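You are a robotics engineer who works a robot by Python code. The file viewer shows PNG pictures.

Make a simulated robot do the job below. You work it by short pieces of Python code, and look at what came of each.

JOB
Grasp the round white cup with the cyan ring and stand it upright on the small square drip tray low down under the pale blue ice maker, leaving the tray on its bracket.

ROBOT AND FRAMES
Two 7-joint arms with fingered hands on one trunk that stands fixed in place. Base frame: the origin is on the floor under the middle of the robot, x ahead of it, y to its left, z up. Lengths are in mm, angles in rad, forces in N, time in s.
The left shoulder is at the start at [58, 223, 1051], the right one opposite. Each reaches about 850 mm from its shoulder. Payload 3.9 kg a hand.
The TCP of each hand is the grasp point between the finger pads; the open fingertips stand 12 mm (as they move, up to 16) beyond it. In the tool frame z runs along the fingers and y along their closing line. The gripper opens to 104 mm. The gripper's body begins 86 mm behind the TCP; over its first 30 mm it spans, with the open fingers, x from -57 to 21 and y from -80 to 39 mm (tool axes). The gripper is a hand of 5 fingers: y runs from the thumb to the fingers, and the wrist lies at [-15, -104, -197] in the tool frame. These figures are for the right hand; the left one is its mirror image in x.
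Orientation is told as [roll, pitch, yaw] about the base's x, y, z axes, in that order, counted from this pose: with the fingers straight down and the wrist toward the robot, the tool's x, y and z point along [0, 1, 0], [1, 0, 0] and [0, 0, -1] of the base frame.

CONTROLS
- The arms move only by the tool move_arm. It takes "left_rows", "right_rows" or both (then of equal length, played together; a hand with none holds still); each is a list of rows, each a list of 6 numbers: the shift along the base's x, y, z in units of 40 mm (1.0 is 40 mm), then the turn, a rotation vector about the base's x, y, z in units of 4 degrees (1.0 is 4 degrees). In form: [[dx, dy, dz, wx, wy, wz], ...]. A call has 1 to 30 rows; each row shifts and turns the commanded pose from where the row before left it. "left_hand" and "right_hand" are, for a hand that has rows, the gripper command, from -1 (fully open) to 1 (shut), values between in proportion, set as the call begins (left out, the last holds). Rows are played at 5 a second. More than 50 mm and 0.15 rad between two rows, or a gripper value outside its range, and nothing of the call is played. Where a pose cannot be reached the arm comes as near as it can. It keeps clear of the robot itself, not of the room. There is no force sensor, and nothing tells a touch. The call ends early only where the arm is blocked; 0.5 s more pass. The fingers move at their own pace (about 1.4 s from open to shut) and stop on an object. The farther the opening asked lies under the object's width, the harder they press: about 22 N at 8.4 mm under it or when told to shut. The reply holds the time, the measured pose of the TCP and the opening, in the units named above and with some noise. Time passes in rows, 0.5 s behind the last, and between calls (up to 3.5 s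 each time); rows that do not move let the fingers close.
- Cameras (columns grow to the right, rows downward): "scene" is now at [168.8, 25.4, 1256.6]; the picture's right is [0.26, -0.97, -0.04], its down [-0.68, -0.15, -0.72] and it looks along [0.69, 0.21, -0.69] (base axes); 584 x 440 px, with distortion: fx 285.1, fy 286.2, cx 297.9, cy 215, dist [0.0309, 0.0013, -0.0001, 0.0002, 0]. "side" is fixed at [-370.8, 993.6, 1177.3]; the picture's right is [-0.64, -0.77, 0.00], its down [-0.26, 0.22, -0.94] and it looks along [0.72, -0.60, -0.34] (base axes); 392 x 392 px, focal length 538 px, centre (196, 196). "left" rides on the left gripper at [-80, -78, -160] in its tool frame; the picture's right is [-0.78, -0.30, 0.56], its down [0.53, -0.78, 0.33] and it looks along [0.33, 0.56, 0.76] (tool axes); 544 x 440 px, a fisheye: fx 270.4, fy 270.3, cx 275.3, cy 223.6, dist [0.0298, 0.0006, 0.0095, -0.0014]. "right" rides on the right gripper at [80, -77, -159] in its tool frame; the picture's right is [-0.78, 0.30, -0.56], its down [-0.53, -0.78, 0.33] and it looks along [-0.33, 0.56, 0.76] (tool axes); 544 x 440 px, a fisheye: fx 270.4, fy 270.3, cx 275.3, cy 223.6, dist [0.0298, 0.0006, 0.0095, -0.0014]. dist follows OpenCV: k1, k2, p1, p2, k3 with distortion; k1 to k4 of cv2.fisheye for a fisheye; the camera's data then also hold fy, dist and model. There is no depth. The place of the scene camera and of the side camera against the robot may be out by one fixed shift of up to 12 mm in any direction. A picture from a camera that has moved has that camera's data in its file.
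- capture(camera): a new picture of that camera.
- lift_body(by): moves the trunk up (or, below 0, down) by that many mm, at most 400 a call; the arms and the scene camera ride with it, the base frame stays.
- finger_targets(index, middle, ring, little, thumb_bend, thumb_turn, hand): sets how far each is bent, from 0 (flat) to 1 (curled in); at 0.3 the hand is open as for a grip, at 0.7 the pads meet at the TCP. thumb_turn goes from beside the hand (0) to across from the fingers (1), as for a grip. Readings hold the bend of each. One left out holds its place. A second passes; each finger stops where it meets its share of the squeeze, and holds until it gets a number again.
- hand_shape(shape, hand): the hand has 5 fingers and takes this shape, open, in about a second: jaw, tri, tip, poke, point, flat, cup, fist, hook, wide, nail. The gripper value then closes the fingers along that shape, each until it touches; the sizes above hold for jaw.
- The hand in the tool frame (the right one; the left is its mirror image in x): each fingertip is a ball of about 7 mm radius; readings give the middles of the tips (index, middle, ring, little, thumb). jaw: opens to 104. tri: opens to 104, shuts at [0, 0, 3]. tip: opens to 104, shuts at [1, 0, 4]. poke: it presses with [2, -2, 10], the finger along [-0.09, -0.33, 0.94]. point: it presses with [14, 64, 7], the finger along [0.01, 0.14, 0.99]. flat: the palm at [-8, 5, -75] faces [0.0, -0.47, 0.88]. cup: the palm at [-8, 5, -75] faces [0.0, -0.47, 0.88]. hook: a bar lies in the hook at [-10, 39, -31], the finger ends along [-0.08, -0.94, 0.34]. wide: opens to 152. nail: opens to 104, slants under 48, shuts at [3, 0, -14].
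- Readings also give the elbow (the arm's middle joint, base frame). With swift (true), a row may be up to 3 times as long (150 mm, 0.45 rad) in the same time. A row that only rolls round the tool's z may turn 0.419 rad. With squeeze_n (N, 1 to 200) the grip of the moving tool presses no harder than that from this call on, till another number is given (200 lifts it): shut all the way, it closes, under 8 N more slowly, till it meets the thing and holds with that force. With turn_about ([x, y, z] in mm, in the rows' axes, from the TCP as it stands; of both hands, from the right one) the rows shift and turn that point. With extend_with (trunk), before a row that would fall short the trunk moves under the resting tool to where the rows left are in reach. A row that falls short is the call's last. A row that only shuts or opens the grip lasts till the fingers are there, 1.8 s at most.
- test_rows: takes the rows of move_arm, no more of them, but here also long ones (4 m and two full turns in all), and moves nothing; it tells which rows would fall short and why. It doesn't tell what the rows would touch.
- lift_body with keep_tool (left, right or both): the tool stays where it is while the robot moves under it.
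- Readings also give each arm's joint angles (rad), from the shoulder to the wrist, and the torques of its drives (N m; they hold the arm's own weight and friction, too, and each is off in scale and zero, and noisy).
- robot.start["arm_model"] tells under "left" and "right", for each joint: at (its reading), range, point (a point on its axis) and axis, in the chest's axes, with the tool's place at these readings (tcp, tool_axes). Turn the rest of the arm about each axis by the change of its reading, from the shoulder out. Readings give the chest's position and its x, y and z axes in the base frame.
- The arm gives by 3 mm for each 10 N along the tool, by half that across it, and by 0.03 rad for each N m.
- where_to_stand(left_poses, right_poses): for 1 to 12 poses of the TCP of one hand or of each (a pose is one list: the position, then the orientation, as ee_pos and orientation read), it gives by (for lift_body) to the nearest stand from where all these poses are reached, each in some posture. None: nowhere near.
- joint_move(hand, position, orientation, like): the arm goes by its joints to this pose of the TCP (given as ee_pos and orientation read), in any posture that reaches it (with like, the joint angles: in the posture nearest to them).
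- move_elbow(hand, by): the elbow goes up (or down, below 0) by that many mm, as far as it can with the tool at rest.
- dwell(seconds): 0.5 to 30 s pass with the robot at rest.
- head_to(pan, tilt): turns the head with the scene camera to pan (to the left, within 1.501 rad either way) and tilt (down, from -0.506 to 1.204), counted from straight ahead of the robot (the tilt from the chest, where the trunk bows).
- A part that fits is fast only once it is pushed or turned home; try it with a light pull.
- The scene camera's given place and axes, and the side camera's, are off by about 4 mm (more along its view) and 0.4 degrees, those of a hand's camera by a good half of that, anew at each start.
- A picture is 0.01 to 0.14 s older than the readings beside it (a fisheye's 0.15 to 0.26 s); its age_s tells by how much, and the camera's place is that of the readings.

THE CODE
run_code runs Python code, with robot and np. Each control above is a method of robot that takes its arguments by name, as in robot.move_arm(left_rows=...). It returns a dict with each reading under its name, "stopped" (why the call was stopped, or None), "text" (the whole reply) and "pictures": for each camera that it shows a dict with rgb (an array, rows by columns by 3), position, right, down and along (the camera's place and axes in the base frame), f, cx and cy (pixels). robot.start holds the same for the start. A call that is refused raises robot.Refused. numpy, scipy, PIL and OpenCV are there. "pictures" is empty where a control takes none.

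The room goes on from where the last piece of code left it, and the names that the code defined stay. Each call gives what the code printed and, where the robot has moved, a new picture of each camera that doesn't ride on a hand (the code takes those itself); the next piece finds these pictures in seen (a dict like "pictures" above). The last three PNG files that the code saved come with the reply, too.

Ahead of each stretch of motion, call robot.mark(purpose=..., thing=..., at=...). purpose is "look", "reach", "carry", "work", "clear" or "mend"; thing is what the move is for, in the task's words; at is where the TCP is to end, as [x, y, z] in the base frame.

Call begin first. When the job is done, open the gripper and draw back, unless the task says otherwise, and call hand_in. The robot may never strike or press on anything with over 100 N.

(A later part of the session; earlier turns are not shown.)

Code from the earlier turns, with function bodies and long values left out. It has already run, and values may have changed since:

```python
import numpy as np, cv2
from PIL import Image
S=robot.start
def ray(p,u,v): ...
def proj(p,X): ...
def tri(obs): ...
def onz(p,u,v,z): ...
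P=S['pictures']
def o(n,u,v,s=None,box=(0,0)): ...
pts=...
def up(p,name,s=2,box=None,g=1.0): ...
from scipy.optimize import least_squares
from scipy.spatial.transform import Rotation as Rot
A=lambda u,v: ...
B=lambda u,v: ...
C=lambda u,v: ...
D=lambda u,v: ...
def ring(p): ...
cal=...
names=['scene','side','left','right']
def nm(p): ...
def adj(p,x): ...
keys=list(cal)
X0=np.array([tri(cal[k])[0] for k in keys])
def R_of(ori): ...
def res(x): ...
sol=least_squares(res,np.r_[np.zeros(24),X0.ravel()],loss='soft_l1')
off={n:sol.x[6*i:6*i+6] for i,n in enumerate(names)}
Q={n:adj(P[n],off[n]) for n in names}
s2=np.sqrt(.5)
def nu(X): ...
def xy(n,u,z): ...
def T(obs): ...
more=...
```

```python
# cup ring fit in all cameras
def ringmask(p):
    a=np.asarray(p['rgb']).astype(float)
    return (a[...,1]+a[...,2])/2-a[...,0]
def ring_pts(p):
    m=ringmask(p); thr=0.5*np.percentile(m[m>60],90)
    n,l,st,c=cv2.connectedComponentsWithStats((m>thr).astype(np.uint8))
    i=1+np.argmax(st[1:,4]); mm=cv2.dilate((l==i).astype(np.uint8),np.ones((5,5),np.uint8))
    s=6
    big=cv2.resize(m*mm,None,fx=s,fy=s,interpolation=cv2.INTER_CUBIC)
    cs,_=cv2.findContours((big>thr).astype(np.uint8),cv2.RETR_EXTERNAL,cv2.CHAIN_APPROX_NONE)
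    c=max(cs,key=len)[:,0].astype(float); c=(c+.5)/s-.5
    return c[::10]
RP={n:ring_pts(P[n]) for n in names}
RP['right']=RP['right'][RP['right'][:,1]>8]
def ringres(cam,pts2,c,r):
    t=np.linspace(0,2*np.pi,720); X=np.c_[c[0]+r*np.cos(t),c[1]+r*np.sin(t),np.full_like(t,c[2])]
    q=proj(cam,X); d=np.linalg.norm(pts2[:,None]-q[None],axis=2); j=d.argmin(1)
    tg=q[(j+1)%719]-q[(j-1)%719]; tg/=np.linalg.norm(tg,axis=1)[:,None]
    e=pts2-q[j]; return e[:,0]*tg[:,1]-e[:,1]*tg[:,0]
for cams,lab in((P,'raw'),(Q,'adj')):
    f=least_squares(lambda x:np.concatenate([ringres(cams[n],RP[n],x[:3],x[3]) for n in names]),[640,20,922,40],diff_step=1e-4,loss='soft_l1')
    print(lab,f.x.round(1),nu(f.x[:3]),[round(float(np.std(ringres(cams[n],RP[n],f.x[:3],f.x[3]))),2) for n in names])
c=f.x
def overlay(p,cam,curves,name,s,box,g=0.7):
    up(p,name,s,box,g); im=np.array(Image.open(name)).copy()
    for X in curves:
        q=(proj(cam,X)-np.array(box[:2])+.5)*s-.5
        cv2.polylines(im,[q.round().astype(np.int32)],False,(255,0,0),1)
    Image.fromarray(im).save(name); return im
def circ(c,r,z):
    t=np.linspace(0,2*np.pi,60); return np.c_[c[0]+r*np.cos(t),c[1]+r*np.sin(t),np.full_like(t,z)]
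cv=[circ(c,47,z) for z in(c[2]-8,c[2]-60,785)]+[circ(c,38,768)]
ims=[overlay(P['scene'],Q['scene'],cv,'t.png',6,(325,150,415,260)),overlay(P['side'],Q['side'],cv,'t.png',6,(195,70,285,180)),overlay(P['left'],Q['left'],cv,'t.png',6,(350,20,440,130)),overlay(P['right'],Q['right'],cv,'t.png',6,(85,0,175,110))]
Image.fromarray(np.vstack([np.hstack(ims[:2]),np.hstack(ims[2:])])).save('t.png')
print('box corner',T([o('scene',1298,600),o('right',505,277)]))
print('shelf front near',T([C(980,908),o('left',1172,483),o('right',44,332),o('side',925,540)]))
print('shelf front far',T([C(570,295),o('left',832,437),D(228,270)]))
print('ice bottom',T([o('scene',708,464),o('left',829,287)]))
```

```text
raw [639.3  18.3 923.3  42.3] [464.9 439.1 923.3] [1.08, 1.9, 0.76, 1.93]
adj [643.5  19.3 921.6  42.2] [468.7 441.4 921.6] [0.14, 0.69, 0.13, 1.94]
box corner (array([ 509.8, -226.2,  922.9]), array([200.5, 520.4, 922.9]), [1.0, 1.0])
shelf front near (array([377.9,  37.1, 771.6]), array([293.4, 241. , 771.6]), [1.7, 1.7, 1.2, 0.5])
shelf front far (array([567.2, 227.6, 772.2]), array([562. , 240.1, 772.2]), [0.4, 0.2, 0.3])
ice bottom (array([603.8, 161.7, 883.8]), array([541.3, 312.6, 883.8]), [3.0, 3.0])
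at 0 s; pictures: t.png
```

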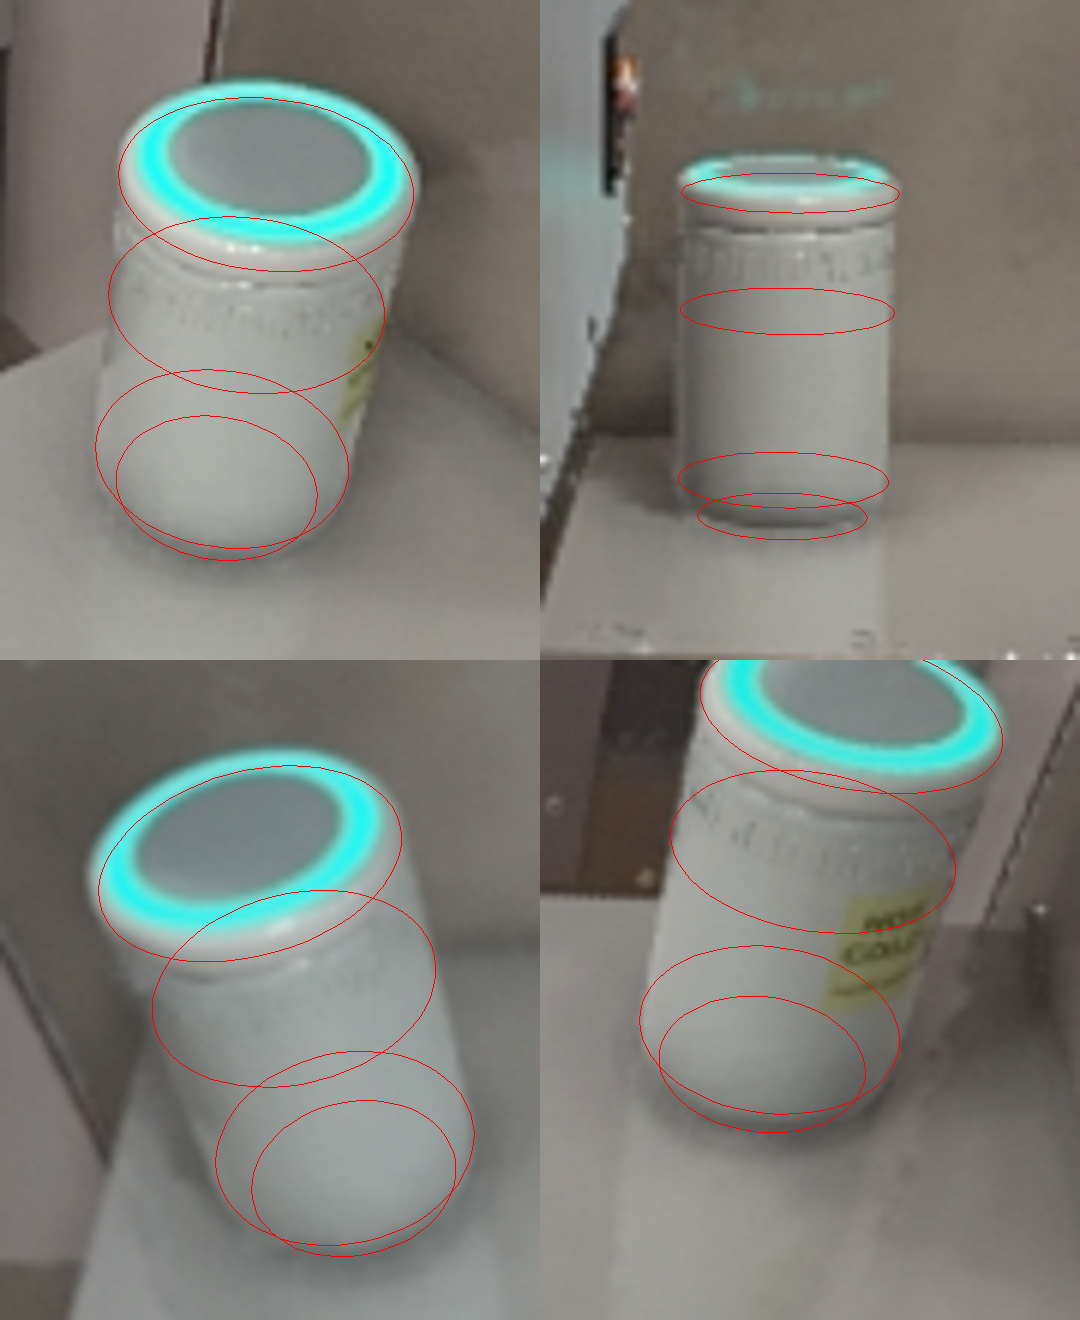

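```python
AM=S['arm_model']['left']
q_at=np.array(AM['at']);lim=np.array(AM['range']);PT=np.array(AM['point']);AX=np.array(AM['axis']);AX/=np.linalg.norm(AX,axis=1)[:,None]
chest_p=np.array(S['chest position']);chest_R=np.array(S['chest axes']).T
def fk(q,cp=None,cR=None):
    cp=chest_p if cp is None else cp; cR=chest_R if cR is None else cR
    R=np.eye(3);t=np.zeros(3);pts=[]
    for i in range(7):
        pts.append(R@PT[i]+t)
        Ri=Rot.from_rotvec(AX[i]*(q[i]-q_at[i])).as_matrix()
        t=t+R@(PT[i]-Ri@PT[i]);R=R@Ri
    p=R@np.array(AM['tcp'])+t;Rt=R@np.array(AM['tool_axes']).T
    return cR@p+cp,cR@Rt,np.array(pts)@cR.T+cp
q0=np.array(S['left_joint angles'])
p,R,pp=fk(q0);print(p.round(1),R.round(3),pp.round(0))
BASE=np.array([[0,1,0],[1,0,0],[0,0,-1.]]).T
def ori_of(R): return Rot.from_matrix(R@BASE.T).as_euler('xyz')
def Rside(psi,th):
    R0=np.array([[0,0,-1],[0,1,0],[1,0,0.]]).T
    return Rot.from_euler('z',psi,degrees=True).as_matrix()@Rot.from_euler('y',th,degrees=True).as_matrix()@R0
def swivel(pp):
    s,e,w=pp[1],pp[3],pp[5];a=(w-s)/np.linalg.norm(w-s)
    l=np.cross([0,0,1],a);l/=np.linalg.norm(l);upv=np.cross(a,l)
    return np.degrees(np.arctan2((e-s)@upv,(e-s)@l))
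def ik(p,R,qi,sw=None,w=0.02):
    def r(q):
        pf,Rf,pp=fk(q)
        e=list((pf-p))+list(200*Rot.from_matrix(Rf@R.T).as_rotvec())+list(w*(q-qi))
        if sw is not None: e.append(0.3*(swivel(pp)-sw))
        return e
    s=least_squares(r,np.clip(qi,lim[:,0]+.021,lim[:,1]-.021),bounds=(lim[:,0]+.02,lim[:,1]-.02))
    return s.x,np.linalg.norm(s.fun[:6])
cup=np.array([643.5,19.3]);tray=xy(646,128,448)
print('start swivel',swivel(pp),'tray',tray)
def show(lab,p,R,qi,sw):
    q,e=ik(p,R,qi,sw);pp=fk(q)[2]
    print(lab,'err',round(e,1),'q',q.round(2),'sw',round(swivel(pp)),'elb',pp[3].round(0),nu(pp[3])[:2],'wr',pp[5].round(0));return q
qi=q0
for sw in(30,0,-30,-50,-70):
    qi=show('grasp %d'%sw,np.r_[cup,865],Rside(-20,10),qi,sw)
qg=qi
for sw in(0,-30,-50,-70):
    show('mid %d'%sw,xy(445,150,890),Rside(-45,10),qg,sw)
for sw in(0,-30,-50,-70):
    show('tray %d'%sw,tray+[0,0,95],Rside(5,10),qg,sw)
```

```text
[ 329.2  283.9 1062.8] [[-0.002  1.    -0.001]
 [ 1.     0.002  0.   ]
 [ 0.    -0.001 -1.   ]] [[  57.  153. 1050.]
 [  57.  223. 1050.]
 [  48.  315. 1084.]
 [  44.  526. 1175.]
 [ 108.  461. 1212.]
 [ 225.  299. 1260.]
 [ 258.  299. 1216.]]
start swivel -0.5812413078297474 tray [547.30064864 366.28131265 448.        ]
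grasp 30 err 2.4 q [ 1.18  0.23 -1.4   1.62 -0.4  -1.63  2.98] sw -24 elb [332. 278. 881.] [431.5  38.1] wr [423. -11. 886.]
grasp 0 err 1.1 q [ 1.17  0.23 -1.39  1.61 -0.41 -1.63  2.98] sw -25 elb [331. 277. 879.] [430.1  37.7] wr [423. -11. 885.]
grasp -30 err 0.0 q [ 1.1   0.21 -1.31  1.61 -0.48 -1.6   2.93] sw -30 elb [320. 273. 862.] [419.5  33.6] wr [423. -11. 885.]
grasp -50 err 0.0 q [ 0.88  0.12 -1.02  1.61 -0.71 -1.45  2.71] sw -50 elb [278. 244. 809.] [368.7  24.1] wr [423. -11. 885.]
grasp -70 err 0.0 q [ 0.69 -0.04 -0.76  1.61 -0.9  -1.26  2.52] sw -70 elb [232. 197. 774.] [303.3  25. ] wr [423. -11. 885.]
mid 0 err 20.2 q [-0.2   1.13 -0.27  2.49 -0.66 -0.73  2.98] sw -11 elb [ 23. 516. 908.] [ 381.1 -348.8] wr [220. 287. 887.]
mid -30 err 20.2 q [-0.28  0.82 -0.05  2.49 -0.36 -0.57  2.5 ] sw -30 elb [-23. 461. 840.] [ 309.5 -342.6] wr [220. 287. 887.]
mid -50 err 20.2 q [-0.28  0.5   0.09  2.49  0.13 -0.53  1.85] sw -50 elb [-48. 382. 783.] [ 235.8 -304.4] wr [220. 287. 887.]
mid -70 err 20.2 q [-0.23  0.19  0.21  2.49  0.54 -0.64  1.27] sw -70 elb [-49. 289. 747.] [ 169.6 -238.4] wr [220. 287. 887.]
tray 0 err 43.1 q [ 0.18 -0.    0.11  1.29 -1.41 -0.59  2.98] sw -90 elb [ 79. 225. 723.] [ 214.7 -102.9] wr [363. 256. 621.]
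tray -30 err 42.5 q [ 0.18 -0.04  0.16  1.28 -1.45 -0.55  2.98] sw -94 elb [ 81. 214. 723.] [208.2 -94.1] wr [363. 256. 620.]
tray -50 err 42.2 q [ 0.19 -0.06  0.2   1.28 -1.48 -0.52  2.98] sw -96 elb [ 82. 206. 724.] [203.9 -87.9] wr [363. 255. 620.]
tray -70 err 42.0 q [ 0.19 -0.09  0.23  1.28 -1.52 -0.5   2.98] sw -99 elb [ 84. 199. 724.] [199.8 -81.4] wr [363. 255. 620.]
at 0 s; pictures: none, as the robot has not moved
```

```python
def rows_from(p0,R0,poses):
    rows=[];p,R=np.array(p0,float),R0
    for pn,Rn in poses:
        rows.append(list((np.array(pn)-p)/40)+list(Rot.from_matrix(Rn@R.T).as_rotvec()/np.radians(4)));p,R=np.array(pn,float),Rn
    return [[float(v) for v in r] for r in rows]
p0=np.array(S['left_ee_pos']);R0=R_of(S['left_orientation'])
Rg=Rside(-20,10);pg=np.r_[cup,865]+12*Rg[:,2]
poses=[(pg-130*Rg[:,2],Rg),(pg,Rg),(pg+[0,0,30],Rg),(xy(440,300,895),Rside(-25,10)),(xy(440,150,895),Rside(-25,10)),(xy(470,130,760),Rside(-20,10)),(xy(520,128,570),Rside(-5,10)),(tray+[0,0,120],Rside(0,10)),(tray+[0,0,95],Rside(0,10))]
r=robot.test_rows(left_rows=rows_from(p0,R0,poses));print(r)
print(robot.where_to_stand(left_poses=[list(map(float,np.r_[p,ori_of(R)])) for p,R in poses]))
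```

```text
{'stopped': None, 'text': 'left hand would fall short: row 1, 2, 3, 4, 5, 6, 7, 8, 9 (row 1: joint 4 at its end (1 is at the shoulder); short by 283.0 mm and 1.431 rad; another posture of the arm reaches the last pose; with extend_with the robot looks for a place from which the rows are in reach)\nleft fingertips at the last pose, as now bent (base frame): [[552.0, 423.0, 549.0], [550.0, 424.0, 532.0], [543.0, 425.0, 516.0], [522.0, 422.0, 505.0], [550.0, 306.0, 543.0]]', 'left hand would fall short': 'row 1, 2, 3, 4, 5, 6, 7, 8, 9 (row 1: joint 4 at its end (1 is at the shoulder); short by 283.0 mm and 1.431 rad; another posture of the arm reaches the last pose; with extend_with the robot looks for a place from which the rows are in reach)', 'left fingertips at the last pose, as now bent (base frame)': [[552.0, 423.0, 549.0], [550.0, 424.0, 532.0], [543.0, 425.0, 516.0], [522.0, 422.0, 505.0], [550.0, 306.0, 543.0]], 'pictures': {}}
{'stopped': None, 'text': 'by: None', 'by': None, 'pictures': {}}
at 0 s; pictures: scene, side
```

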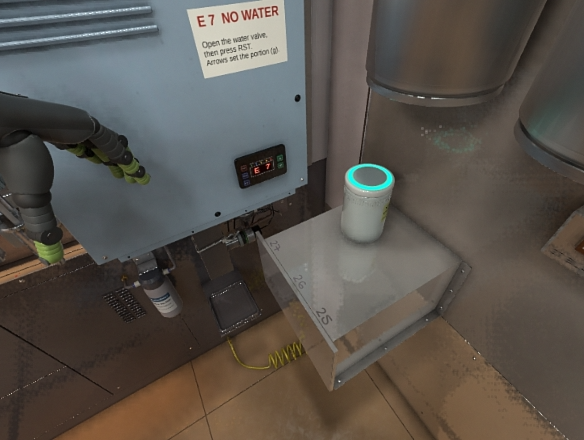

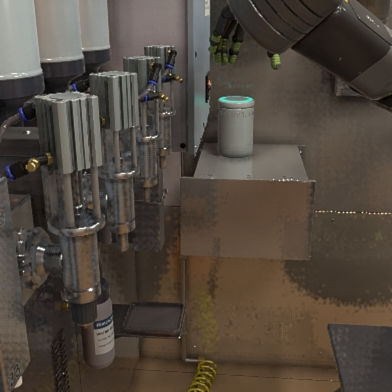

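```python
def wts(*ps): return robot.where_to_stand(left_poses=[list(map(float,np.r_[p,ori_of(R)])) for p,R in ps])['by']
for p,R in poses: print(p.round(0),wts((p,R)))
for psi in(-70,-55,-45,-35,-25,-10,5):
    print(psi,[wts((xy(450,150,895),Rside(psi,th))) for th in(0,10,20)])
```

```text
[534.  59. 885.] -100.0
[655.  15. 863.] -100.0
[655.  15. 893.] -100.0
[523.  99. 895.] 0.0
[417. 205. 895.] 100.0
[424. 240. 760.] 0.0
[458. 277. 570.] 0.0
[547. 366. 568.] -100.0
[547. 366. 543.] -100.0
-70 [0.0, 0.0, 0.0]
-55 [0.0, 0.0, 100.0]
-45 [0.0, 100.0, 100.0]
-35 [100.0, 100.0, 100.0]
-25 [100.0, 100.0, 100.0]
-10 [0.0, 100.0, 100.0]
5 [100.0, 0.0, 0.0]
at 0 s; pictures: scene, side
```

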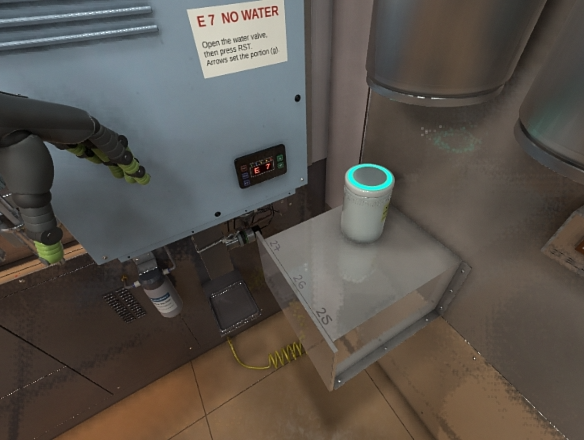

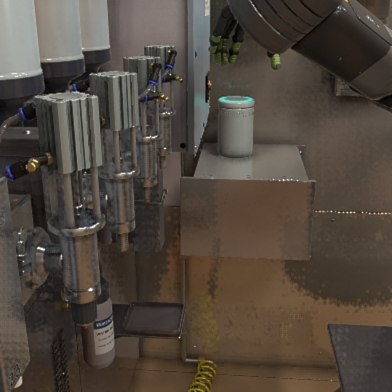

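```python
def ikfree(p,R,qi,sw,cp=None,cR=None):
    def r(q):
        pf,Rf,pp=fk(q,cp,cR)
        return list((pf-p))+list(200*Rot.from_matrix(Rf@R.T).as_rotvec())+[((swivel(pp)-sw+180)%360-180)]
    s=least_squares(r,qi,method='lm');q=(s.x+np.pi)%(2*np.pi)-np.pi
    return q,np.linalg.norm(s.fun)
def flip(q):
    q=q.copy();q[4]+=np.pi;q[5]*=-1;q[6]+=np.pi;return (q+np.pi)%(2*np.pi)-np.pi
def tcp_for(c,R,d=12): return np.array(c)+d*R[:,2]
for lab,c,psis,dz in(('grasp',np.r_[cup,857],(-50,-35,-20),0),('plate',xy(450,290,872),(-60,-45,-30),0),('mid',xy(450,165,872),(-70,-55,-45,-30,-10),0),('low',xy(500,128,660),(-50,-30,-10),0),('tray',tray+[0,0,85],(-40,-20,0),-100)):
    for psi in psis:
        R=Rside(psi,0);p=tcp_for(c,R)
        for sw in(-10,-35,-60):
            q,e=ikfree(p,R,np.array([.5,.4,-.5,1.9,-.5,-1,2.5]),sw,chest_p+[0,0,dz],chest_R)
            if q[5]>0:q=flip(q)
            pp=fk(q,chest_p+[0,0,dz],chest_R)[2]
            print(lab,psi,sw,round(e),q.round(2),flip(q)[4:].round(2),'elb',pp[3].round(0),nu(pp[3])[:2].round(0))
```

```text
grasp -50 -10 0 [ 1.23  0.5  -1.54  1.64 -0.59 -0.97 -2.92] [2.55 0.97 0.22] elb [316. 361. 905.] [479. -32.]
grasp -50 -35 0 [ 0.9   0.42 -1.08  1.64 -0.65 -0.77  3.01] [ 2.49  0.77 -0.13] elb [267. 340. 828.] [429. -51.]
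grasp -50 -60 0 [ 0.65  0.22 -0.69  1.64 -0.6  -0.57  2.58] [ 2.54  0.57 -0.56] elb [218. 283. 771.] [354. -46.]
grasp -35 -10 0 [ 1.26  0.36 -1.61  1.61 -0.5  -1.34 -2.95] [2.64 1.34 0.19] elb [334. 320. 906.] [463.  10.]
grasp -35 -35 0 [ 0.95  0.31 -1.19  1.61 -0.71 -1.15  3.05] [ 2.44  1.15 -0.09] elb [285. 305. 830.] [417. -14.]
grasp -35 -60 0 [ 0.69  0.15 -0.81  1.61 -0.86 -0.92  2.78] [ 2.28  0.92 -0.36] elb [230. 256. 774.] [344. -18.]
grasp -20 -10 0 [ 1.29  0.2  -1.65  1.48 -0.42 -1.64 -2.95] [2.73 1.64 0.19] elb [349. 268. 908.] [436.  57.]
grasp -20 -35 0 [ 1.01  0.17 -1.26  1.48 -0.73 -1.47  3.08] [ 2.42  1.47 -0.06] elb [303. 258. 837.] [397.  32.]
grasp -20 -60 0 [ 0.76  0.03 -0.9   1.48 -1.   -1.24  2.88] [ 2.14  1.24 -0.26] elb [249. 218. 785.] [330.  22.]
plate -60 -10 0 [ 0.88  0.97 -1.26  2.12 -0.74 -0.72 -2.97] [2.4  0.72 0.17] elb [193. 482. 903.] [ 477. -205.]
plate -60 -35 0 [ 0.42  0.76 -0.67  2.12 -0.45 -0.49  2.74] [ 2.69  0.49 -0.4 ] elb [133. 439. 815.] [ 404. -216.]
plate -60 -60 0 [ 0.21  0.43 -0.31  2.12  0.18 -0.43  1.83] [-2.96  0.43 -1.31] elb [ 89. 355. 752.] [ 314. -188.]
plate -45 -10 0 [ 1.03  0.86 -1.48  2.17 -0.68 -1.19 -3.02] [2.46 1.19 0.12] elb [231. 457. 902.] [ 487. -160.]
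plate -45 -35 0 [ 0.54  0.72 -0.9   2.17 -0.69 -0.94  2.91] [ 2.45  0.94 -0.23] elb [161. 426. 815.] [ 415. -187.]
plate -45 -60 0 [ 0.25  0.43 -0.51  2.17 -0.56 -0.7   2.46] [ 2.58  0.7  -0.68] elb [ 99. 351. 751.] [ 318. -178.]
plate -30 -10 0 [ 1.16  0.68 -1.65  2.15 -0.62 -1.64 -3.03] [2.53 1.64 0.11] elb [279. 413. 902.] [489. -95.]
plate -30 -35 0 [ 0.7   0.61 -1.13  2.15 -0.78 -1.38  2.95] [ 2.36  1.38 -0.19] elb [205. 396. 815.] [ 426. -135.]
plate -30 -60 0 [ 0.36  0.39 -0.73  2.15 -0.87 -1.09  2.67] [ 2.27  1.09 -0.47] elb [131. 336. 751.] [ 330. -145.]
mid -70 -10 0 [-0.15  1.1  -0.19  2.23 -1.52 -0.14 -2.3 ] [1.63 0.14 0.84] elb [ 29. 513. 901.] [ 383. -343.]
mid -70 -35 0 [-0.19  0.73  0.06  2.23  1.5  -0.27  0.8 ] [-1.64  0.27 -2.34] elb [ -9. 441. 815.] [ 306. -319.]
mid -70 -60 0 [-0.12  0.36  0.25  2.23  1.42 -0.67  0.71] [-1.72  0.67 -2.44] elb [-11. 341. 752.] [ 234. -249.]
mid -55 -10 0 [-0.07  1.11 -0.41  2.36 -0.93 -0.56 -2.97] [2.21 0.56 0.17] elb [ 38. 513. 899.] [ 390. -336.]
mid -55 -35 0 [-0.23  0.74 -0.08  2.36 -0.29 -0.3   2.48] [ 2.85  0.3  -0.66] elb [-18. 441. 818.] [ 299. -325.]
mid -55 -60 0 [-0.22  0.35  0.12  2.36  0.74 -0.41  1.26] [-2.4   0.41 -1.88] elb [-40. 337. 758.] [ 210. -267.]
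mid -45 -10 0 [ 0.16  1.13 -0.73  2.42 -0.91 -0.92 -3.03] [2.24 0.92 0.11] elb [ 70. 513. 898.] [ 412. -313.]
mid -45 -35 0 [-0.17  0.78 -0.27  2.42 -0.72 -0.61  2.83] [ 2.43  0.61 -0.31] elb [ -3. 449. 821.] [ 316. -320.]
mid -45 -60 0 [-0.24  0.39 -0.04  2.42 -0.13 -0.42  2.04] [ 3.01  0.42 -1.1 ] elb [-44. 348. 764.] [ 214. -277.]
mid -30 -10 0 [ 0.72  1.05 -1.39  2.44 -0.87 -1.51 -3.06] [2.27 1.51 0.08] elb [154. 496. 898.] [ 460. -242.]
mid -30 -35 0 [ 0.13  0.84 -0.72  2.44 -0.93 -1.17  2.96] [ 2.22  1.17 -0.18] elb [ 62. 459. 823.] [ 368. -280.]
mid -30 -60 0 [-0.13  0.51 -0.36  2.44 -0.87 -0.84  2.65] [ 2.27  0.84 -0.49] elb [-11. 375. 768.] [ 257. -273.]
mid -10 -10 0 [ 1.12  0.74 -1.79  2.36 -0.72 -2.18 -3.03] [2.43 2.18 0.11] elb [261. 430. 899.] [ 488. -120.]
mid -10 -35 0 [ 0.59  0.72 -1.23  2.36 -0.98 -1.86  2.95] [ 2.16  1.86 -0.19] elb [170. 424. 818.] [ 420. -180.]
mid -10 -60 0 [ 0.19  0.51 -0.8   2.36 -1.14 -1.5   2.75] [ 2.    1.5  -0.39] elb [ 77. 371. 758.] [ 317. -207.]
low -50 -10 0 [-0.06  0.79 -0.55  1.63 -2.06 -0.6  -1.99] [1.08 0.6  1.15] elb [ 19. 448. 815.] [ 330. -303.]
low -50 -35 0 [-0.19  0.5  -0.16  1.63 -2.84 -0.38 -1.45] [0.3  0.38 1.69] elb [-26. 378. 774.] [ 249. -286.]
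low -50 -60 0 [-0.19  0.2   0.16  1.63  2.41 -0.46 -0.64] [-0.73  0.46  2.5 ] elb [-38. 291. 744.] [ 179. -232.]
low -30 -10 0 [ 0.15  0.82 -0.97  1.71 -1.41 -1.09 -2.52] [1.74 1.09 0.62] elb [ 64. 452. 816.] [ 365. -274.]
low -30 -35 0 [-0.12  0.59 -0.49  1.71 -1.67 -0.75 -2.54] [1.47 0.75 0.6 ] elb [ -7. 396. 779.] [ 275. -285.]
low -30 -60 0 [-0.23  0.29 -0.14  1.71 -2.11 -0.42 -2.34] [1.03 0.42 0.8 ] elb [-48. 313. 753.] [ 187. -255.]
low -10 -10 0 [ 0.57  0.74 -1.53  1.69 -0.98 -1.71 -2.6 ] [2.16 1.71 0.55] elb [158. 428. 815.] [ 414. -191.]
low -10 -35 0 [ 0.19  0.64 -0.98  1.69 -1.26 -1.4  -2.74] [1.89 1.4  0.4 ] elb [ 72. 404. 778.] [ 337. -235.]
low -10 -60 0 [-0.07  0.41 -0.55  1.69 -1.51 -1.07 -2.81] [1.63 1.07 0.33] elb [  3. 344. 750.] [ 245. -241.]
tray -40 -10 0 [ 0.29  0.75 -0.68  1.17 -2.06 -0.64 -1.77] [1.08 0.64 1.38] elb [103. 437. 706.] [ 381. -236.]
tray -40 -35 0 [ 0.16  0.54 -0.23  1.17 -2.71 -0.47 -1.42] [0.43 0.47 1.72] elb [ 75. 388. 668.] [ 328. -221.]
tray -40 -60 0 [ 0.15  0.31  0.14  1.17  2.71 -0.47 -0.86] [-0.43  0.47  2.28] elb [ 72. 326. 639.] [ 282. -180.]
tray -20 -10 0 [ 0.37  0.74 -0.91  1.29 -1.34 -0.95 -2.35] [1.81 0.95 0.79] elb [120. 431. 705.] [ 389. -219.]
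tray -20 -35 0 [ 0.18  0.54 -0.44  1.29 -1.66 -0.68 -2.38] [1.48 0.68 0.76] elb [ 78. 383. 665.] [ 326. -216.]
tray -20 -60 0 [ 0.11  0.29 -0.05  1.29 -2.15 -0.42 -2.21] [0.99 0.42 0.93] elb [ 59. 316. 636.] [ 265. -182.]
tray 0 -10 0 [ 0.58  0.65 -1.22  1.27 -0.92 -1.4  -2.51] [2.22 1.4  0.63] elb [173. 407. 705.] [ 410. -166.]
tray 0 -35 0 [ 0.34  0.51 -0.72  1.27 -1.23 -1.16 -2.65] [1.92 1.16 0.5 ] elb [121. 372. 665.] [ 348. -177.]
tray 0 -60 0 [ 0.21  0.3  -0.31  1.27 -1.54 -0.9  -2.7 ] [1.6  0.9  0.44] elb [ 88. 313. 636.] [ 283. -159.]
at 0 s; pictures: none, as the robot has not moved
```

```python
_,u,v=o('left',1030,972);print('floor plate corner',onz(Q['left'],u,v,5),nu(onz(Q['left'],u,v,5)))
_,u,v=o('left',1140,1012);print('floor plate corner2',onz(Q['left'],u,v,5),nu(onz(Q['left'],u,v,5)))
for z in(900,800,750,700,600,500,400):
    out=[]
    for px in((985,972),(1176,980),(1032,1176)):
        _,u,v=o('side',*px);X=onz(Q['side'],u,v,z);out.append((X,nu(X)[:2]))
    print(z,out, proj(Q['left'],out[0][0]).round(0))
for px in((885,200),(1040,255),(1210,225)):
    _,u,v=o('scene',*px);print([nu(onz(Q['scene'],u,v,z)) for z in(1100,1050,1000)])
up(P['left'],'a.png',5,(330,270,544,440),0.65)
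```

```text
floor plate corner [-37.6 392.4   5. ] [ 250.9 -304.1    5. ]
floor plate corner2 [-184.4  247.9    5. ] [  44.9 -305.7    5. ]
900 [(array([-130.2,  643.9,  900. ]), array([ 363.2, -547.4])), (array([-168.3,  604.4,  900. ]), array([ 308.4, -546.4])), (array([-191.8,  706.1,  900. ]), array([ 363.7, -634.9]))] [[246. 602.]]
800 [(array([-42. , 515.4, 800. ]), array([ 334.7, -394.1])), (array([-94.1, 461.3, 800. ]), array([ 259.6, -392.7])), (array([-126.4,  600.4,  800. ]), array([ 335.2, -513.9]))] [[323. 538.]]
750 [(array([  2.1, 451.1, 750. ]), array([ 320.5, -317.5])), (array([-57.1, 389.7, 750. ]), array([ 235.2, -315.9])), (array([-93.7, 547.6, 750. ]), array([ 321. , -453.5]))] [[359. 500.]]
700 [(array([ 46.3, 386.8, 700. ]), array([ 306.2, -240.8])), (array([-20. , 318.1, 700. ]), array([ 210.8, -239.1])), (array([-60.9, 494.8, 700. ]), array([ 306.8, -392.9]))] [[391. 461.]]
600 [(array([134.5, 258.2, 600. ]), array([277.7, -87.5])), (array([ 54.1, 175. , 600. ]), array([162. , -85.5])), (array([  4.5, 389.2, 600. ]), array([ 278.4, -272. ]))] [[442. 384.]]
500 [(array([222.7, 129.7, 500. ]), array([249.2,  65.8])), (array([128.3,  31.9, 500. ]), array([113.3,  68.2])), (array([ 70. , 283.5, 500. ]), array([ 250., -151.]))] [[474. 318.]]
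400 [(array([310.9,   1.1, 400. ]), array([220.6, 219.1])), (array([ 202.4, -111.3,  400. ]), array([ 64.4, 221.8])), (array([135.4, 177.9, 400. ]), array([221.5, -30.1]))] [[493. 267.]]
[array([ 470.3,  411.3, 1100. ]), array([ 575.7,  508.6, 1050. ]), array([ 681.1,  606. , 1000. ])]
[array([ 362. ,  422.2, 1100. ]), array([ 432.8,  523. , 1050. ]), array([ 503.8,  623.9, 1000. ])]
[array([ 335. ,  518.1, 1100. ]), array([ 397.4,  649.4, 1050. ]), array([ 459.7,  780.7, 1000. ])]
at 0 s; pictures: a.png
```

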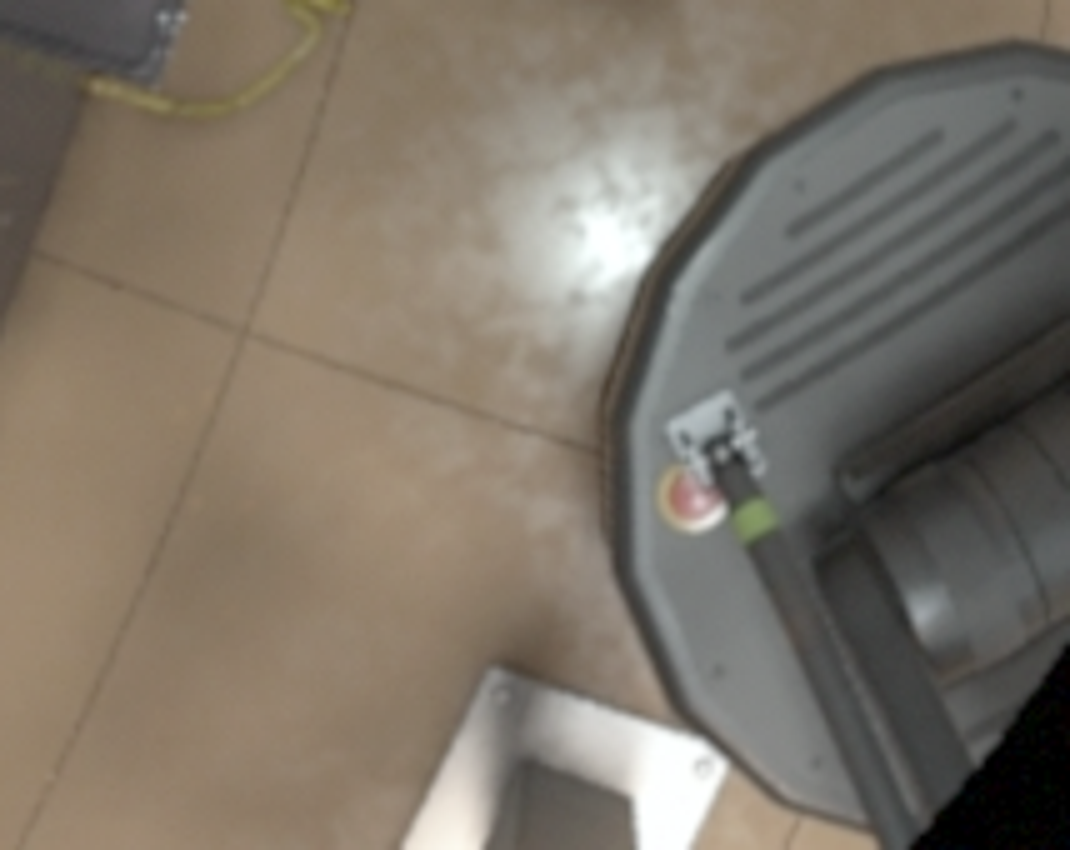

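```python
for lab,c in(('grasp',np.r_[cup,860]),('tray',tray+[0,0,88])):
    for psi in(-55,-45,-35,-25,-15,0):
        print(lab,psi,[wts((tcp_for(c,Rside(psi,th)),Rside(psi,th))) for th in(0,5,10)])
for psi in(-55,-45,-35,-25,-15,-5):
    print('mid',psi,[wts((tcp_for(xy(455,u,874),Rside(psi,0)),Rside(psi,0))) for u in(250,200,165)])
```

```text
grasp -55 [0.0, 0.0, 0.0]
grasp -45 [0.0, 0.0, 0.0]
grasp -35 [-100.0, -100.0, 0.0]
grasp -25 [100.0, -100.0, -100.0]
grasp -15 [100.0, 100.0, None]
grasp 0 [None, None, None]
tray -55 [-100.0, -100.0, -100.0]
tray -45 [-100.0, -100.0, -100.0]
tray -35 [-100.0, -100.0, -100.0]
tray -25 [-100.0, -100.0, -100.0]
tray -15 [-100.0, -100.0, -100.0]
tray 0 [-100.0, -100.0, -100.0]
mid -55 [0.0, 0.0, 0.0]
mid -45 [0.0, 0.0, 0.0]
mid -35 [0.0, 0.0, 0.0]
mid -25 [0.0, 0.0, 0.0]
mid -15 [-100.0, 100.0, 0.0]
mid -5 [-100.0, 100.0, 0.0]
at 0 s; pictures: scene, side
```

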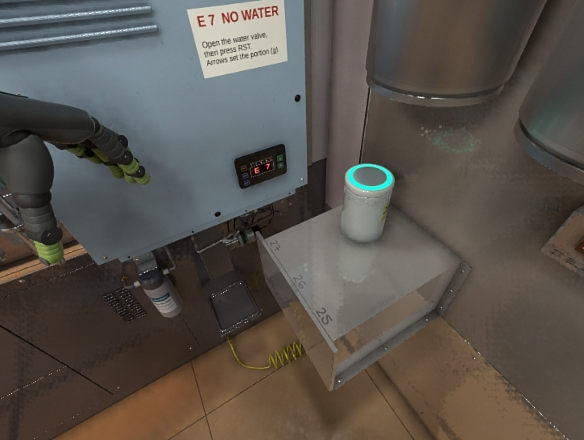

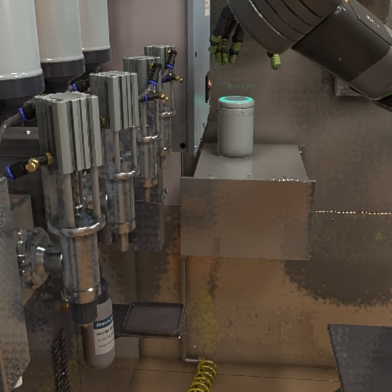

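```python
OBS={'ice':([530,900],[-45,342],[882,1700]),'pumps':([525,900],[-750,-50],[880,1500]),'shelf':([276,594],[226,560],[568,773]),
'wall':([-600,900],[552,900],[0,2000]),'tank':([100,600],[385,560],[1085,1800]),'chute':([616,700],[95,163],[637,900]),'motor':([603,670],[160,265],[690,760]),
'tray':([575,790],[62,192],[430,459]),'filter':([695,790],[-80,5],[420,800]),'back':([780,999],[-900,900],[0,2000]),
'tab700':([-20,307],[-570,-241],[650,700]),'tab750':([-20,321],[-570,-317],[700,750]),'tab800':([-20,335],[-600,-394],[750,800])}
HS=[]
for x,y,z in[(-6,66,-2),(11,66,-2),(28,66,-5),(43,63,-22)]: HS+=[(x,y+4,z,11),(x,y,z-25,12),(x,y-12,z-55,14)]
HS+=[(0,-70,-2,12),(0,-62,-35,15),(0,-50,-70,22),(15,-20,-105,42),(15,12,-85,38),(15,-62,-142,48),(15,-104,-197,50),(-80,-78,-160,32),(-50,-78,-160,25)]
HS=np.array(HS,float)
def spheres(q,cp=None,cR=None,withcup=False):
    p,R,pp=fk(q,cp,cR);C_=list(HS[:,:3]@R.T+p);r=list(HS[:,3]);lab=['hand']*len(r)
    for t in np.linspace(0,1,6):
        C_.append(pp[3]*(1-t)+pp[5]*t);r.append(60-10*t);lab.append('elbow' if t==0 else 'fore')
        C_.append(pp[1]*(1-t)+pp[3]*t);r.append(60);lab.append('upper')
    return np.array(C_),np.array(r),lab
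def clear(q,cp=None,cR=None,cupobs=True):
    C_,r,lab=spheres(q,cp,cR);N=nu(C_);out={}
    for k,b in OBS.items():
        b=np.array(b);d=np.linalg.norm(np.maximum(0,np.maximum(b[:,0]-N,N-b[:,1])),axis=1)-r
        out[k]=(round(d.min()),lab[d.argmin()])
    if cupobs:
        d=np.hypot(np.maximum(0,np.linalg.norm(C_[:,:2]-cup,axis=1)-48),np.maximum(0,C_[:,2]-922))-r;out['cup']=(round(d.min()),lab[d.argmin()])
    return sorted(out.items(),key=lambda kv:kv[1][0])[:3]
def sim_joint(qa,qb,n=11):
    pa,pb=fk(qa)[0],fk(qb)[0]
    for t in np.linspace(0,1,n):
        q=qa+(qb-qa)*t;p,R,pp=fk(q);dd=(pb-pa)/np.linalg.norm(pb-pa);dev=np.linalg.norm((p-pa)-((p-pa)@dd)*dd)
        print(round(t,2),'tcp',nu(p).round(0),'dev',round(dev),'elb',nu(pp[3]).round(0),'wr',pp[5].round(0),clear(q))
Rp=Rside(-43,0);ppre=xy(425,310,885)
qpre,e=ikfree(ppre,Rp,np.array([.6,.7,-.9,2.1,2.4,1,-.2]),-35);print(qpre.round(2),e)
sim_joint(q0,qpre)
```

```text
[ 0.64  0.67 -1.04  2.22  2.44  1.12 -0.25] 1.935399214373271e-13
0.0 tcp [ 434.   32. 1063.] dev 0 elb [ 403. -341. 1175.] wr [ 225.  299. 1260.] [('ice', (8, 'hand')), ('pumps', (62, 'elbow')), ('chute', (194, 'hand'))]
0.1 tcp [ 419.   74. 1046.] dev 15 elb [ 419. -344. 1134.] wr [ 250.  329. 1228.] [('ice', (18, 'hand')), ('pumps', (46, 'elbow')), ('chute', (186, 'hand'))]
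0.2 tcp [ 406.  114. 1044.] dev 38 elb [ 433. -342. 1093.] wr [ 274.  351. 1187.] [('ice', (22, 'hand')), ('pumps', (32, 'elbow')), ('chute', (192, 'hand'))]
0.3 tcp [ 400.  149. 1052.] dev 62 elb [ 443. -335. 1052.] wr [ 296.  361. 1141.] [('pumps', (11, 'fore')), ('ice', (16, 'hand')), ('tank', (167, 'hand'))]
0.4 tcp [ 404.  178. 1063.] dev 84 elb [ 451. -322. 1010.] wr [ 315.  359. 1093.] [('pumps', (2, 'fore')), ('ice', (4, 'hand')), ('tank', (145, 'hand'))]
0.5 tcp [ 418.  204. 1069.] dev 98 elb [ 455. -304.  971.] wr [ 329.  345. 1044.] [('ice', (-2, 'hand')), ('pumps', (1, 'fore')), ('tank', (128, 'hand'))]
0.6 tcp [ 437.  227. 1061.] dev 104 elb [ 456. -282.  933.] wr [338. 319. 997.] [('ice', (-14, 'hand')), ('pumps', (9, 'elbow')), ('tank', (114, 'hand'))]
0.7 tcp [ 454.  249. 1037.] dev 99 elb [ 453. -256.  899.] wr [341. 283. 955.] [('ice', (-14, 'hand')), ('pumps', (12, 'elbow')), ('tank', (107, 'hand'))]
0.8 tcp [462. 272. 997.] dev 81 elb [ 447. -227.  868.] wr [337. 239. 919.] [('ice', (-14, 'hand')), ('pumps', (19, 'elbow')), ('chute', (97, 'hand'))]
0.9 tcp [453. 294. 944.] dev 49 elb [ 437. -195.  840.] wr [325. 190. 891.] [('ice', (-6, 'hand')), ('pumps', (36, 'elbow')), ('cup', (97, 'hand'))]
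1.0 tcp [425. 310. 885.] dev 0 elb [ 425. -161.  818.] wr [304. 139. 870.] [('ice', (24, 'hand')), ('shelf', (55, 'hand')), ('pumps', (58, 'elbow'))]
at 0 s; pictures: none, as the robot has not moved
```

```python
OB=np.array([OBS[k] for k in OBS],float)
def nuf(X): return np.stack([(X[:,0]+X[:,1])*s2,(X[:,0]-X[:,1])*s2,X[:,2]],1)
def dists(q):
    C_,r,lab=spheres(q);N=nuf(C_)
    dd=np.maximum(OB[None,:,:,0]-N[:,None],N[:,None]-OB[None,:,:,1])
    d=np.linalg.norm(np.maximum(dd,0),axis=2)+np.minimum(dd.max(2),0)-r[:,None]
    dc=np.hypot(np.maximum(0,np.linalg.norm(C_[:,:2]-cup,axis=1)-48),np.maximum(0,C_[:,2]-922))-r
    L=(C_-chest_p)@chest_R
    tb=np.maximum(np.abs(L-[0,0,-100])-[120,130,400],0);ds=np.linalg.norm(tb,axis=1)-r
    ds[[i for i,l in enumerate(lab) if l=='upper']]=200
    return np.minimum(d.min(1),dc),ds
def cost(qb,goal=qpre,m=45):
    r=[]
    for t in np.linspace(0.1,1,10):
        d,ds=dists(q0+(qb-q0)*t);r+=list(np.maximum(0,min(m,8+150*t)-d))+list(np.maximum(0,25-ds))
    for t in np.linspace(0.25,.75,3):
        d,ds=dists(qb+(goal-qb)*t);r+=list(np.maximum(0,28-d))
    p,R,pp=fk(qb);pg_,Rg_,_=fk(goal)
    r+=list(0.08*(p-pg_))+list(12*(qb-goal))+[0.5*(swivel(pp)+38)]
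    return np.array(r)
s=least_squares(cost,qpre,bounds=(lim[:,0]+.08,lim[:,1]-.08),max_nfev=40)
qb=s.x;p,R,pp=fk(qb);print(qb.round(2),p.round(0),nu(p),R.round(2),swivel(pp))
sim_joint(q0,qb);print();sim_joint(qb,qpre,5)
print([round(dists(q0+(qb-q0)*t)[1].min()) for t in np.linspace(0,1,6)])
```

```text
[-0.    0.9  -0.71  2.43  2.21  0.41 -0.77] [352.  55. 824.] [288.1 210.2 824.2] [[ 0.33  0.88  0.35]
 [ 0.47  0.16 -0.87]
 [-0.82  0.45 -0.36]] -30.14164337677715
0.0 tcp [ 434.   32. 1063.] dev 0 elb [ 403. -341. 1175.] wr [ 225.  299. 1260.] [('ice', (8, 'hand')), ('pumps', (62, 'elbow')), ('chute', (194, 'hand'))]
0.1 tcp [ 421.   58. 1023.] dev 10 elb [ 420. -340. 1142.] wr [ 253.  320. 1220.] [('ice', (20, 'hand')), ('pumps', (45, 'elbow')), ('chute', (169, 'hand'))]
0.2 tcp [403.  84. 991.] dev 11 elb [ 433. -339. 1108.] wr [ 275.  336. 1174.] [('pumps', (32, 'elbow')), ('ice', (33, 'hand')), ('chute', (163, 'hand'))]
0.3 tcp [383. 108. 966.] dev 9 elb [ 441. -336. 1072.] wr [ 290.  344. 1123.] [('pumps', (24, 'elbow')), ('ice', (32, 'hand')), ('chute', (172, 'hand'))]
0.4 tcp [364. 130. 947.] dev 10 elb [ 444. -334. 1035.] wr [ 298.  344. 1071.] [('pumps', (21, 'fore')), ('ice', (26, 'fore')), ('shelf', (171, 'hand'))]
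0.5 tcp [348. 151. 932.] dev 17 elb [ 441. -331.  999.] wr [ 297.  338. 1019.] [('pumps', (24, 'elbow')), ('ice', (31, 'fore')), ('shelf', (160, 'hand'))]
0.6 tcp [335. 170. 918.] dev 24 elb [ 434. -327.  963.] wr [289. 324. 970.] [('pumps', (31, 'elbow')), ('ice', (46, 'fore')), ('tab800', (142, 'elbow'))]
0.7 tcp [325. 186. 902.] dev 27 elb [ 422. -324.  928.] wr [274. 304. 925.] [('pumps', (43, 'elbow')), ('ice', (71, 'fore')), ('tab800', (110, 'elbow'))]
0.8 tcp [316. 198. 881.] dev 24 elb [ 405. -319.  895.] wr [253. 278. 887.] [('pumps', (60, 'elbow')), ('tab800', (80, 'elbow')), ('shelf', (91, 'hand'))]
0.9 tcp [305. 206. 855.] dev 16 elb [ 384. -314.  865.] wr [227. 249. 857.] [('tab800', (54, 'elbow')), ('shelf', (66, 'hand')), ('tab750', (71, 'elbow'))]
1.0 tcp [288. 210. 824.] dev 0 elb [ 358. -309.  838.] wr [197. 216. 835.] [('tab750', (36, 'elbow')), ('tab800', (36, 'elbow')), ('shelf', (43, 'hand'))]

0.0 tcp [288. 210. 824.] dev 0 elb [ 358. -309.  838.] wr [197. 216. 835.] [('tab750', (36, 'elbow')), ('tab800', (36, 'elbow')), ('shelf', (43, 'hand'))]
0.25 tcp [329. 240. 836.] dev 6 elb [ 372. -276.  823.] wr [225. 200. 837.] [('shelf', (30, 'hand')), ('tab750', (38, 'elbow')), ('tab800', (66, 'elbow'))]
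0.5 tcp [366. 266. 850.] dev 8 elb [ 389. -240.  813.] wr [252. 181. 844.] [('shelf', (44, 'hand')), ('tab750', (61, 'elbow')), ('tab700', (80, 'elbow'))]
0.75 tcp [398. 290. 866.] dev 6 elb [ 406. -201.  812.] wr [279. 161. 855.] [('shelf', (49, 'hand')), ('ice', (53, 'hand')), ('pumps', (77, 'elbow'))]
1.0 tcp [425. 310. 885.] dev 0 elb [ 425. -161.  818.] wr [304. 139. 870.] [('ice', (24, 'hand')), ('shelf', (55, 'hand')), ('pumps', (58, 'elbow'))]
[80, 113, 135, 132, 100, 56]
at 0 s; pictures: none, as the robot has not moved
```

```python
def onu(p,u_,v_,U):
    o_,d=ray(p,u_,v_);e=np.array([s2,-s2,0]);return nu(o_+d*(U-o_@e)/(d@e))
for lab,px,U in(('p1 tip',(549,242),-93),('p1 top fit',(530,160),-93),('p1 cyl top',(524,140),-93),('p1 noz',(492,500),-93),('p2 tip',(505,298),-248),('p2 fit',(485,195),-248),('p2 cyl top',(478,175),-248),('p2 noz',(443,603),-248),('p3 noz',(372,752),-403),('p3 cyl',(412,222),-403),('p4 noz',(255,982),-558),('p4 cyl',(295,290),-558),('p4 fit',(315,362),-558)):
    _,u,v=o('side',*px);print(lab,onu(Q['side'],u,v,U))
up(P['side'],'a.png',6,(80,0,260,200),0.7)
```

```text
p1 tip [ 544.6  -93.  1044.4]
p1 top fit [ 554.3  -93.  1086.9]
p1 cyl top [ 557.3  -93.  1097.1]
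p1 noz [578.7 -93.  899. ]
p2 tip [ 546.1 -248.  1042. ]
p2 fit [ 554.1 -248.  1086.9]
p2 cyl top [ 557.  -248.  1095.4]
p2 noz [ 579.  -248.   895.1]
p3 noz [ 579.2 -403.   891.5]
p3 cyl [ 555.2 -403.  1095.8]
p4 noz [ 580.6 -558.   890.1]
p4 cyl [ 554.5 -558.  1099.2]
p4 fit [ 550.5 -558.  1080.6]
at 0 s; pictures: a.png
```

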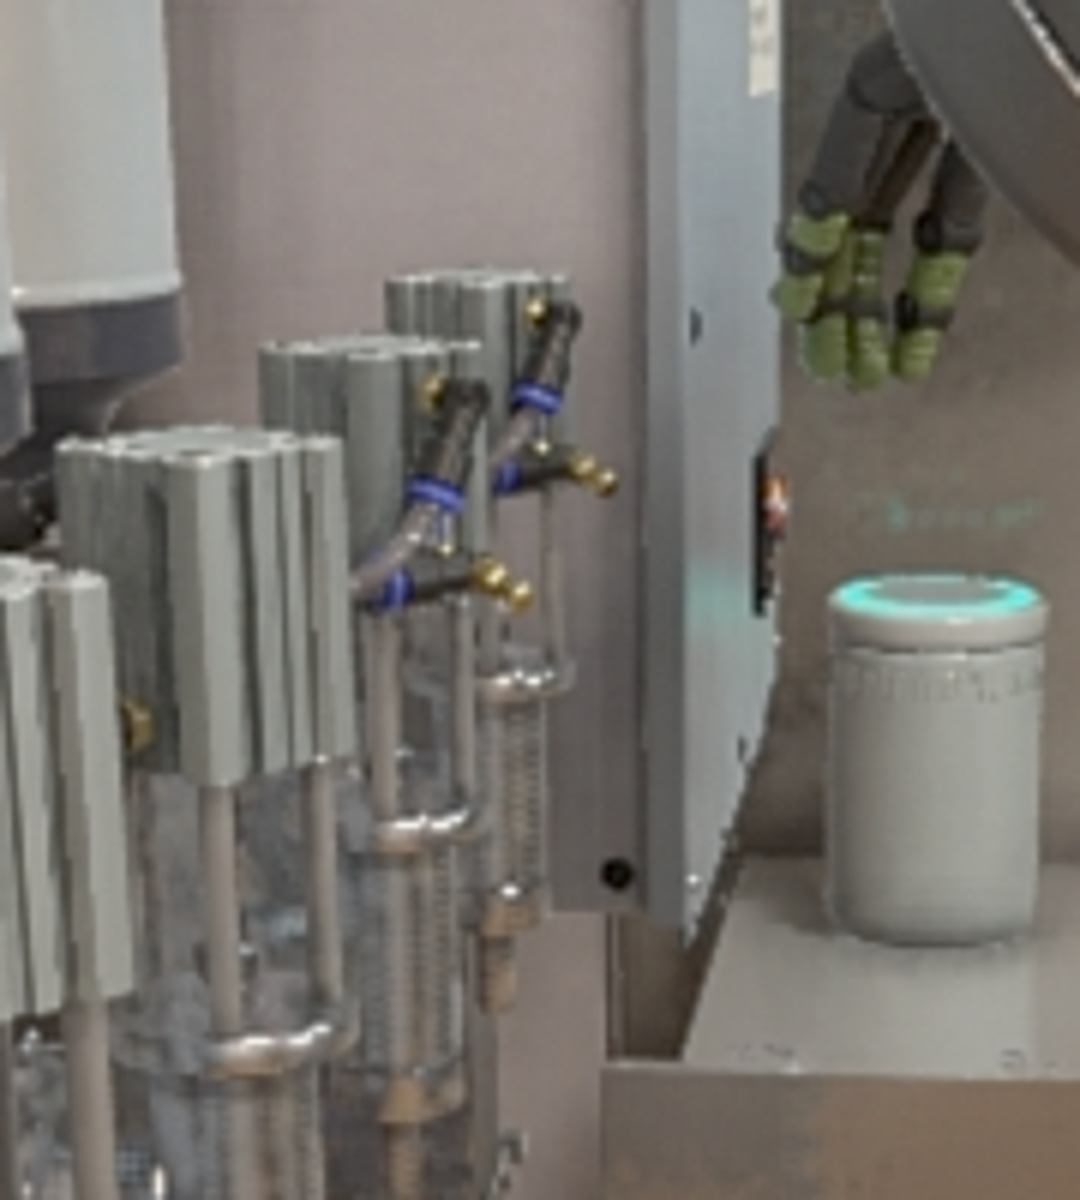

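```python
OBS['pumps']=([542,900],[-750,-50],[885,1500]);OB=np.array([OBS[k] for k in OBS],float)
Rp=Rside(-44,0);ppre=xy(438,340,868)
qpre,e=ikfree(ppre,Rp,qpre,-35);print(qpre.round(2),e)
def cost(qb,goal=qpre,m=34):
    r=[]
    for t in np.linspace(0.1,1,10):
        d,ds=dists(q0+(qb-q0)*t);r+=list(2*np.maximum(0,min(m,8+100*t)-d))+list(np.maximum(0,45-ds))
    p,R,pp=fk(qb);pg_,Rg_,_=fk(goal)
    r+=list(0.15*(p-pg_))+list(14*(qb-goal))+[0.6*(swivel(pp)+35)]+[0.5*max(0,900-p[2])]+[100*max(0,0.65-qb[5])]
    return np.array(r)
s=least_squares(cost,qb,bounds=(lim[:,0]+.1,lim[:,1]-.1),max_nfev=60)
qb=s.x;p,R,pp=fk(qb);print(qb.round(2),p.round(0),nu(p),R.round(2),swivel(pp))
sim_joint(q0,qb);print();sim_joint(qb,qpre,5)
print([round(dists(q0+(qb-q0)*t)[1].min()) for t in np.linspace(0,1,6)])
print(wts((p,R)))
```

```text
[ 0.68  0.62 -1.05  2.08  2.44  1.04 -0.2 ] 5.275438617021724e-13
Traceback (most recent call last):
  File "code16", line 12, in <module>
    s=least_squares(cost,qb,bounds=(lim[:,0]+.1,lim[:,1]-.1),max_nfev=60)
ValueError: Initial guess is outside of provided bounds
at 0 s; pictures: none, as the robot has not moved
```

```python
s=least_squares(cost,np.clip(qb,lim[:,0]+.11,lim[:,1]-.11),bounds=(lim[:,0]+.1,lim[:,1]-.1),max_nfev=60)
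qb=s.x;p,R,pp=fk(qb);print(qb.round(2),p.round(0),nu(p),R.round(2),swivel(pp))
sim_joint(q0,qb);print();sim_joint(qb,qpre,5)
print([round(dists(q0+(qb-q0)*t)[1].min()) for t in np.linspace(0,1,6)])
print(wts((p,R)))
```

```text
[ 0.47  0.7  -0.86  2.41  2.74  0.99 -0.07] [467.  64. 904.] [375.3 284.8 904.3] [[-0.26  0.75  0.61]
 [-0.41  0.49 -0.77]
 [-0.88 -0.45  0.18]] -40.842863616891584
0.0 tcp [ 434.   32. 1063.] dev 0 elb [ 403. -341. 1175.] wr [ 225.  299. 1260.] [('ice', (8, 'hand')), ('pumps', (79, 'elbow')), ('chute', (194, 'hand'))]
0.1 tcp [ 406.   71. 1039.] dev 18 elb [ 420. -343. 1136.] wr [ 248.  324. 1225.] [('ice', (29, 'hand')), ('pumps', (62, 'elbow')), ('chute', (188, 'hand'))]
0.2 tcp [ 379.  108. 1035.] dev 42 elb [ 433. -341. 1095.] wr [ 268.  341. 1183.] [('ice', (46, 'hand')), ('pumps', (49, 'elbow')), ('chute', (201, 'hand'))]
0.3 tcp [ 360.  139. 1045.] dev 68 elb [ 443. -335. 1054.] wr [ 285.  347. 1139.] [('ice', (33, 'fore')), ('pumps', (39, 'elbow')), ('tank', (174, 'hand'))]
0.4 tcp [ 354.  165. 1062.] dev 90 elb [ 449. -325. 1012.] wr [ 297.  344. 1093.] [('ice', (26, 'fore')), ('pumps', (33, 'elbow')), ('tank', (153, 'hand'))]
0.5 tcp [ 362.  187. 1075.] dev 103 elb [ 450. -311.  972.] wr [ 306.  330. 1048.] [('ice', (30, 'hand')), ('pumps', (32, 'elbow')), ('tank', (135, 'hand'))]
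0.6 tcp [ 381.  206. 1075.] dev 106 elb [ 448. -293.  933.] wr [ 309.  308. 1006.] [('pumps', (34, 'elbow')), ('ice', (41, 'fore')), ('tank', (122, 'hand'))]
0.7 tcp [ 400.  226. 1057.] dev 98 elb [ 442. -272.  896.] wr [306. 277. 970.] [('ice', (34, 'hand')), ('pumps', (40, 'elbow')), ('tank', (114, 'hand'))]
0.8 tcp [ 412.  247. 1019.] dev 79 elb [ 432. -248.  862.] wr [298. 241. 939.] [('ice', (34, 'hand')), ('pumps', (52, 'elbow')), ('tab750', (112, 'elbow'))]
0.9 tcp [405. 268. 965.] dev 47 elb [ 418. -222.  832.] wr [284. 201. 917.] [('ice', (45, 'hand')), ('pumps', (75, 'elbow')), ('cup', (92, 'hand'))]
1.0 tcp [375. 285. 904.] dev 0 elb [ 401. -194.  805.] wr [264. 159. 902.] [('shelf', (43, 'hand')), ('ice', (79, 'hand')), ('tab700', (89, 'elbow'))]

0.0 tcp [375. 285. 904.] dev 0 elb [ 401. -194.  805.] wr [264. 159. 902.] [('shelf', (43, 'hand')), ('ice', (79, 'hand')), ('tab700', (89, 'elbow'))]
0.25 tcp [392. 300. 893.] dev 2 elb [ 407. -181.  806.] wr [282. 151. 889.] [('shelf', (38, 'hand')), ('ice', (60, 'hand')), ('cup', (76, 'hand'))]
0.5 tcp [408. 314. 883.] dev 2 elb [ 413. -167.  808.] wr [300. 144. 877.] [('shelf', (35, 'hand')), ('ice', (43, 'hand')), ('cup', (65, 'hand'))]
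0.75 tcp [423. 327. 874.] dev 2 elb [ 419. -154.  811.] wr [318. 137. 865.] [('ice', (27, 'hand')), ('shelf', (35, 'hand')), ('cup', (57, 'hand'))]
1.0 tcp [438. 340. 868.] dev 0 elb [ 425. -141.  815.] wr [336. 131. 853.] [('ice', (12, 'hand')), ('shelf', (36, 'hand')), ('cup', (53, 'hand'))]
[80, 114, 154, 190, 159, 102]
0.0
at 0 s; pictures: scene, side
```

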